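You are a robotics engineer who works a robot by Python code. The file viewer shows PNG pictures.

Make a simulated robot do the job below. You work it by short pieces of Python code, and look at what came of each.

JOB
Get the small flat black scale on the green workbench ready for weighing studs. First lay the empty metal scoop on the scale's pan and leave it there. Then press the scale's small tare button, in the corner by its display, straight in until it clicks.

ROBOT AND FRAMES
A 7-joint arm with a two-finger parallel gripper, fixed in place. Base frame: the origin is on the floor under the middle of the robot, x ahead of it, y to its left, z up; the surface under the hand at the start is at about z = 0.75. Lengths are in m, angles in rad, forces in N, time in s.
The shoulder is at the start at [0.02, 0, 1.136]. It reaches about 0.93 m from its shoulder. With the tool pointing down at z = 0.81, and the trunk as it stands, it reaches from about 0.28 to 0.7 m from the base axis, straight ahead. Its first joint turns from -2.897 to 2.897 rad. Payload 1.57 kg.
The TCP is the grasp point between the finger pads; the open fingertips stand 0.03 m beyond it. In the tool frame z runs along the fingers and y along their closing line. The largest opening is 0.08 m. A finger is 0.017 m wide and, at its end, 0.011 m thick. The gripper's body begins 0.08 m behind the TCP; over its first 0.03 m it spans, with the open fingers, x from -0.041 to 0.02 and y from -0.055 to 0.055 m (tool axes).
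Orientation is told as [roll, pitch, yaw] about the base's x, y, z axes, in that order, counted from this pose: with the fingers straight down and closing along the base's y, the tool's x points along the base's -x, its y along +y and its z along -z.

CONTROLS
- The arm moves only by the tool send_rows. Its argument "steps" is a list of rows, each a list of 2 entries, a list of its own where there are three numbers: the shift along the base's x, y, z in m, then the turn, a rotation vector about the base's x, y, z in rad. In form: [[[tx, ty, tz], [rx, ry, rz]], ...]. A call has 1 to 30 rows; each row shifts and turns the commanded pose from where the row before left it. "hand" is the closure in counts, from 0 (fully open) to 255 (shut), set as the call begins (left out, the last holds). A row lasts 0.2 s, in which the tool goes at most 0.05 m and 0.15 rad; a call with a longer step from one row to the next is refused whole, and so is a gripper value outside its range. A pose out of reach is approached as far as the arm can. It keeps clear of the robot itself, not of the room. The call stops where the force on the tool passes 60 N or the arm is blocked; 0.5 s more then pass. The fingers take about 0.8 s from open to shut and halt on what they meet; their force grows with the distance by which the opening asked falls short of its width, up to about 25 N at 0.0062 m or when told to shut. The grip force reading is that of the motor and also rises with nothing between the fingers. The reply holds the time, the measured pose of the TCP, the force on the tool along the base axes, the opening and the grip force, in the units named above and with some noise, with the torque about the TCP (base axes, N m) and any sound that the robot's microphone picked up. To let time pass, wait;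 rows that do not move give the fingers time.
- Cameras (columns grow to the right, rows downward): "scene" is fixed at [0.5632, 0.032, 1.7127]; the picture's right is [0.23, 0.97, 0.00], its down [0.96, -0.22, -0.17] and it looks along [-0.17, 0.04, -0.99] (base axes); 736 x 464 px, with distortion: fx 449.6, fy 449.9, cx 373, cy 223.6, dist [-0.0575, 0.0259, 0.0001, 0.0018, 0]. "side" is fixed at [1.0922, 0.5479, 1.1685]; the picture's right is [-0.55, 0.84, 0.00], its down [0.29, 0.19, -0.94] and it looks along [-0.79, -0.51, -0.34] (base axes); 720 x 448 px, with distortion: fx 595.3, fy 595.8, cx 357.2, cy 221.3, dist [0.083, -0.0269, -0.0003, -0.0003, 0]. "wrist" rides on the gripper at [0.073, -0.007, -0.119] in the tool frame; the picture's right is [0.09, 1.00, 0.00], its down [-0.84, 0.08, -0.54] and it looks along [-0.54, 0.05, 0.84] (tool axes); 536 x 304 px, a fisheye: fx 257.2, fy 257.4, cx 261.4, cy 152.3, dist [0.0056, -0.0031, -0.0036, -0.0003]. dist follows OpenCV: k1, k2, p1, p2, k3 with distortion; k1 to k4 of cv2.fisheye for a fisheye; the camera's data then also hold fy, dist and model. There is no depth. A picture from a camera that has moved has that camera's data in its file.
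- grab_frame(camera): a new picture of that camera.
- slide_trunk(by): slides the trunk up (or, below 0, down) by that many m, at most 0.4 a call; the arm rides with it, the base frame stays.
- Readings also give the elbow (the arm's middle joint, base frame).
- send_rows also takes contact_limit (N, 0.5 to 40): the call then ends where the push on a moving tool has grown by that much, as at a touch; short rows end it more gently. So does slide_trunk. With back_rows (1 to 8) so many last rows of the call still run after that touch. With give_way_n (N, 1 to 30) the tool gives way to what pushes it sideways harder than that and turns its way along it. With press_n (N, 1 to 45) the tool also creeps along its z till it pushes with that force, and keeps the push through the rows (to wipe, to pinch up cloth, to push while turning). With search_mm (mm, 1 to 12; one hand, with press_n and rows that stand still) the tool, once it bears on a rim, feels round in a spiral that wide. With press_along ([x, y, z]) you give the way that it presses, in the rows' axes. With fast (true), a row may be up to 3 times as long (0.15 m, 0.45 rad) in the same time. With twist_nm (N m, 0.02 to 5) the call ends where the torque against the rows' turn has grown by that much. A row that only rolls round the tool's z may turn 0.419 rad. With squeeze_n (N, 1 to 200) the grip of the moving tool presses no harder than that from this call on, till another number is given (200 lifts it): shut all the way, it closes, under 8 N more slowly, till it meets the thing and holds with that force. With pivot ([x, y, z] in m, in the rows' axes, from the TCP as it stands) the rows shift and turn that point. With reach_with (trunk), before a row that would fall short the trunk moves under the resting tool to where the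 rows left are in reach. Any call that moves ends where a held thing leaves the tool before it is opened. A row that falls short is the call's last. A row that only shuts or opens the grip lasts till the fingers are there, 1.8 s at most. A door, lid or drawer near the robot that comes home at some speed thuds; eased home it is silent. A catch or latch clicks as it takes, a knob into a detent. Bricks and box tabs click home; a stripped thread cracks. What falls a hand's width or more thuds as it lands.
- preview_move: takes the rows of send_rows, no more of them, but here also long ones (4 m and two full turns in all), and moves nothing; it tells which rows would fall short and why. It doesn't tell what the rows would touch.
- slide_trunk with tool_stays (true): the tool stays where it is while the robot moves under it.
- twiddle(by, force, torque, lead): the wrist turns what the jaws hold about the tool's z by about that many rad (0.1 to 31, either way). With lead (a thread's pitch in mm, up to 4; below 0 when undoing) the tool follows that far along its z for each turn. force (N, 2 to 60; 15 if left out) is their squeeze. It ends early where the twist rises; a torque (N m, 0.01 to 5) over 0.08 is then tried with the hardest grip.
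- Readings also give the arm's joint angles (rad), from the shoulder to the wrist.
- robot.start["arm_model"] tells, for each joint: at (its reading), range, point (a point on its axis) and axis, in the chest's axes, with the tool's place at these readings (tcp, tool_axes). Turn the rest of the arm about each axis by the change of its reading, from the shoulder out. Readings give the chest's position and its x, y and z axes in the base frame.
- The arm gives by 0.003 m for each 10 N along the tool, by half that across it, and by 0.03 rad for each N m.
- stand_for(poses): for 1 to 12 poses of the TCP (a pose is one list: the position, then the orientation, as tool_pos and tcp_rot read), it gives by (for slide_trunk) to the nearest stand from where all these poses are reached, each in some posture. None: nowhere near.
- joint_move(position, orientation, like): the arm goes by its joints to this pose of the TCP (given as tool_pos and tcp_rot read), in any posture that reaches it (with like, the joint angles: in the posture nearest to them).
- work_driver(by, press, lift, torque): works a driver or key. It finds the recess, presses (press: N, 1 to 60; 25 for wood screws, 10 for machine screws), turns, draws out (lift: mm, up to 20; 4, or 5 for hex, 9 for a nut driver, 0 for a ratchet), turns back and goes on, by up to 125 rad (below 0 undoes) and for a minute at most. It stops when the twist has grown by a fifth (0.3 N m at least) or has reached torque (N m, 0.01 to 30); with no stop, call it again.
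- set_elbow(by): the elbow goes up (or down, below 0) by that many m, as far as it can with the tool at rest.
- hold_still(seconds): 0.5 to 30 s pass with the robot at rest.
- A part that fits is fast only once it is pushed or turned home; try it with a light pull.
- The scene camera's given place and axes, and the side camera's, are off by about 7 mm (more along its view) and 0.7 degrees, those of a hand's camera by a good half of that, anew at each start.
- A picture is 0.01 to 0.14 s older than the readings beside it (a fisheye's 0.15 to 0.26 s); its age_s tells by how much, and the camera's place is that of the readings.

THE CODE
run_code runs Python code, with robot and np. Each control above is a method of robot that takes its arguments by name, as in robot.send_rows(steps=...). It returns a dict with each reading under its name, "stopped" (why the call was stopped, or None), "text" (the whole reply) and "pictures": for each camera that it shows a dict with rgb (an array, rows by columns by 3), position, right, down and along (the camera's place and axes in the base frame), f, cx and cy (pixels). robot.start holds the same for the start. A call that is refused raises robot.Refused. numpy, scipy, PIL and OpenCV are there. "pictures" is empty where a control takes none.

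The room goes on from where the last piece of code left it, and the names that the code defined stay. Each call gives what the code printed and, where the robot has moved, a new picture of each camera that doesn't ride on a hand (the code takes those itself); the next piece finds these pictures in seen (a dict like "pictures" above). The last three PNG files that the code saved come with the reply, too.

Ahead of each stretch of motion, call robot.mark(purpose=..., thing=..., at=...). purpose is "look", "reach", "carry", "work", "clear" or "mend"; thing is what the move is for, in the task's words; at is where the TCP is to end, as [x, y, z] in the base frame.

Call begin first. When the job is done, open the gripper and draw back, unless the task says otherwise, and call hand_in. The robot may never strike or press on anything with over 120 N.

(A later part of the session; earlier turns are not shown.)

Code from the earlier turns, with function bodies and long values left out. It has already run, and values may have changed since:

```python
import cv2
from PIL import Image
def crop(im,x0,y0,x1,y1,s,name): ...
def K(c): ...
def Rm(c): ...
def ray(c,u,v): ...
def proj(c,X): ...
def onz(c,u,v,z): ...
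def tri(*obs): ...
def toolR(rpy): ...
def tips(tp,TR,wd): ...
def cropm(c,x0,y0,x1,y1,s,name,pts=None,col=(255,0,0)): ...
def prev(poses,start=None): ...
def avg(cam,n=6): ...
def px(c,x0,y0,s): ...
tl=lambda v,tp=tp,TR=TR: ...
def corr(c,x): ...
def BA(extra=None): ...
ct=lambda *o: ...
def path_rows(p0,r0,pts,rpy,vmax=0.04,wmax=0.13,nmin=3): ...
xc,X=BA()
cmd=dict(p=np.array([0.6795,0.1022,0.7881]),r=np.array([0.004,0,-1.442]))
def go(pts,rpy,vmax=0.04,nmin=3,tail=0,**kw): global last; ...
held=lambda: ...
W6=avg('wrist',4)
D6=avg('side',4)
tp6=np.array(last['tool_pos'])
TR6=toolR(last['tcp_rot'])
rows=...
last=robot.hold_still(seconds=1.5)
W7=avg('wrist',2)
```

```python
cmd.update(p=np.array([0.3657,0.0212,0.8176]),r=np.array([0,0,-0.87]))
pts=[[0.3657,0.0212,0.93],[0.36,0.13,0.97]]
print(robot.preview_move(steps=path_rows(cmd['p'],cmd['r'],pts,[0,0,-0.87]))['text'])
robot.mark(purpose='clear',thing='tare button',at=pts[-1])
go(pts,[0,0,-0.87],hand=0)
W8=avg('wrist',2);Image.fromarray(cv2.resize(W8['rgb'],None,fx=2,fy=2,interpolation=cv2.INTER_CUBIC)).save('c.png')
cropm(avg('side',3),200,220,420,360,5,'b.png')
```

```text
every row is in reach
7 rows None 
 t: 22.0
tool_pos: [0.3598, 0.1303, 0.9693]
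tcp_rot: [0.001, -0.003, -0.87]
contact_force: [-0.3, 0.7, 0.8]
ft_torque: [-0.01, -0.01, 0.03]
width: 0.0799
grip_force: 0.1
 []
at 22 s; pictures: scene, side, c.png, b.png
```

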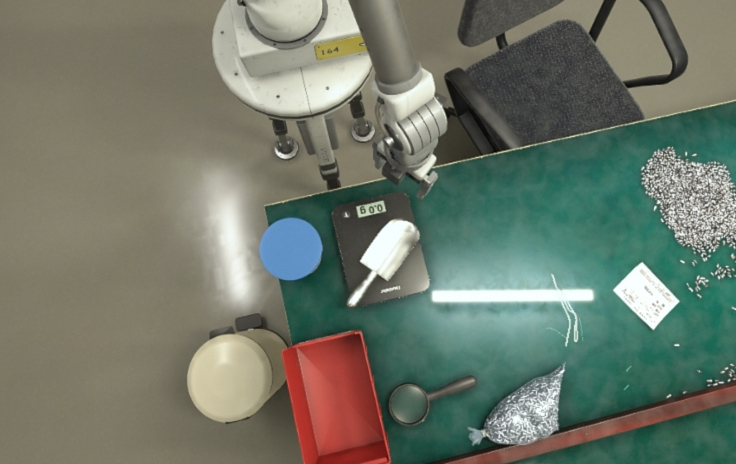

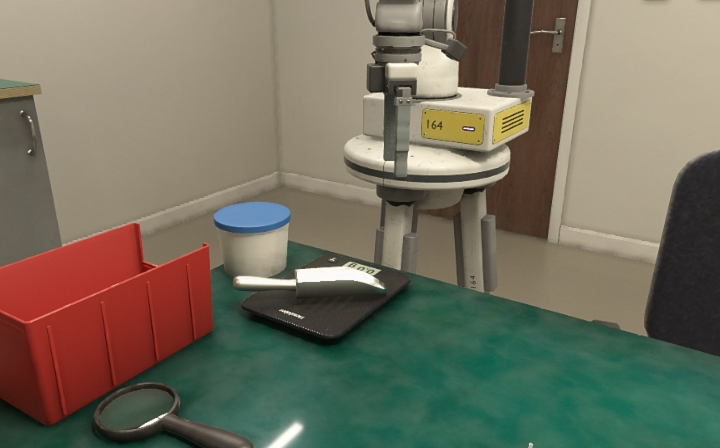

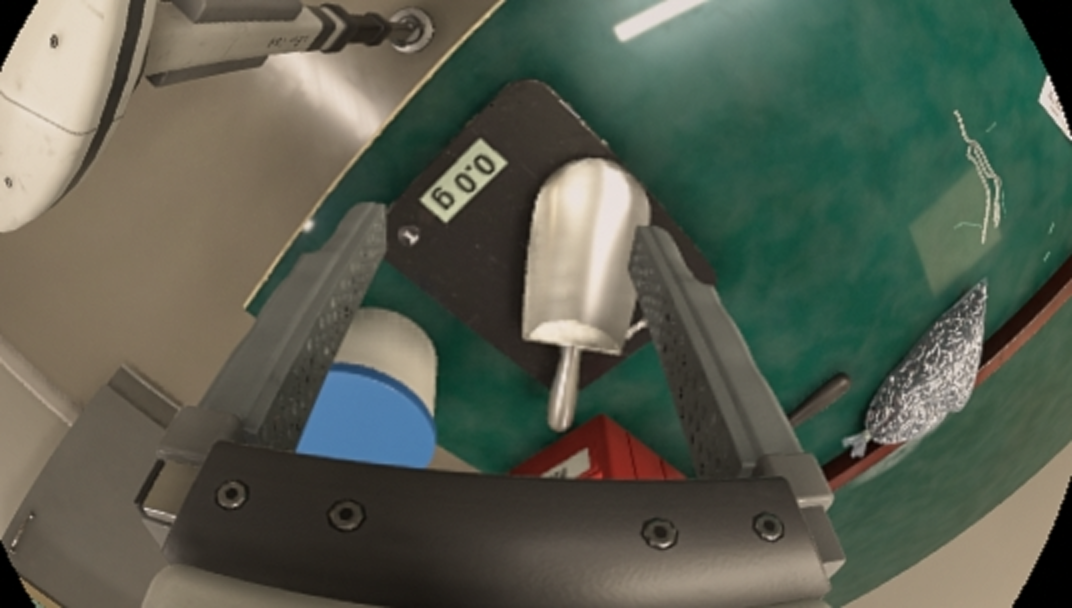

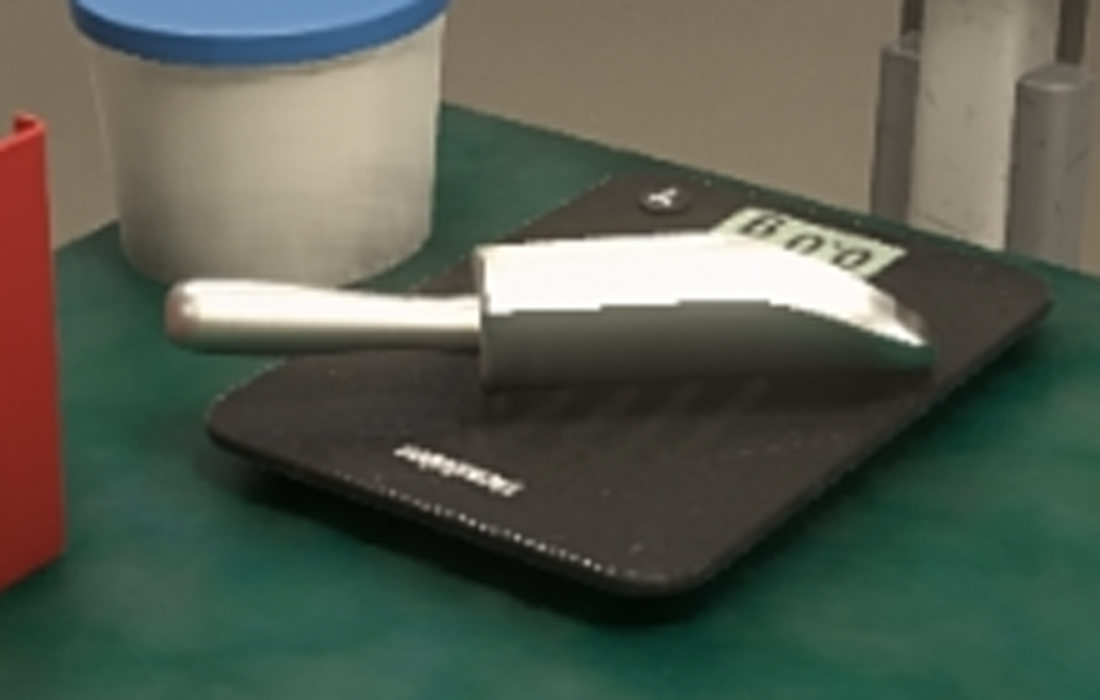

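Request:
hand_in()

```text
Handed in.
```

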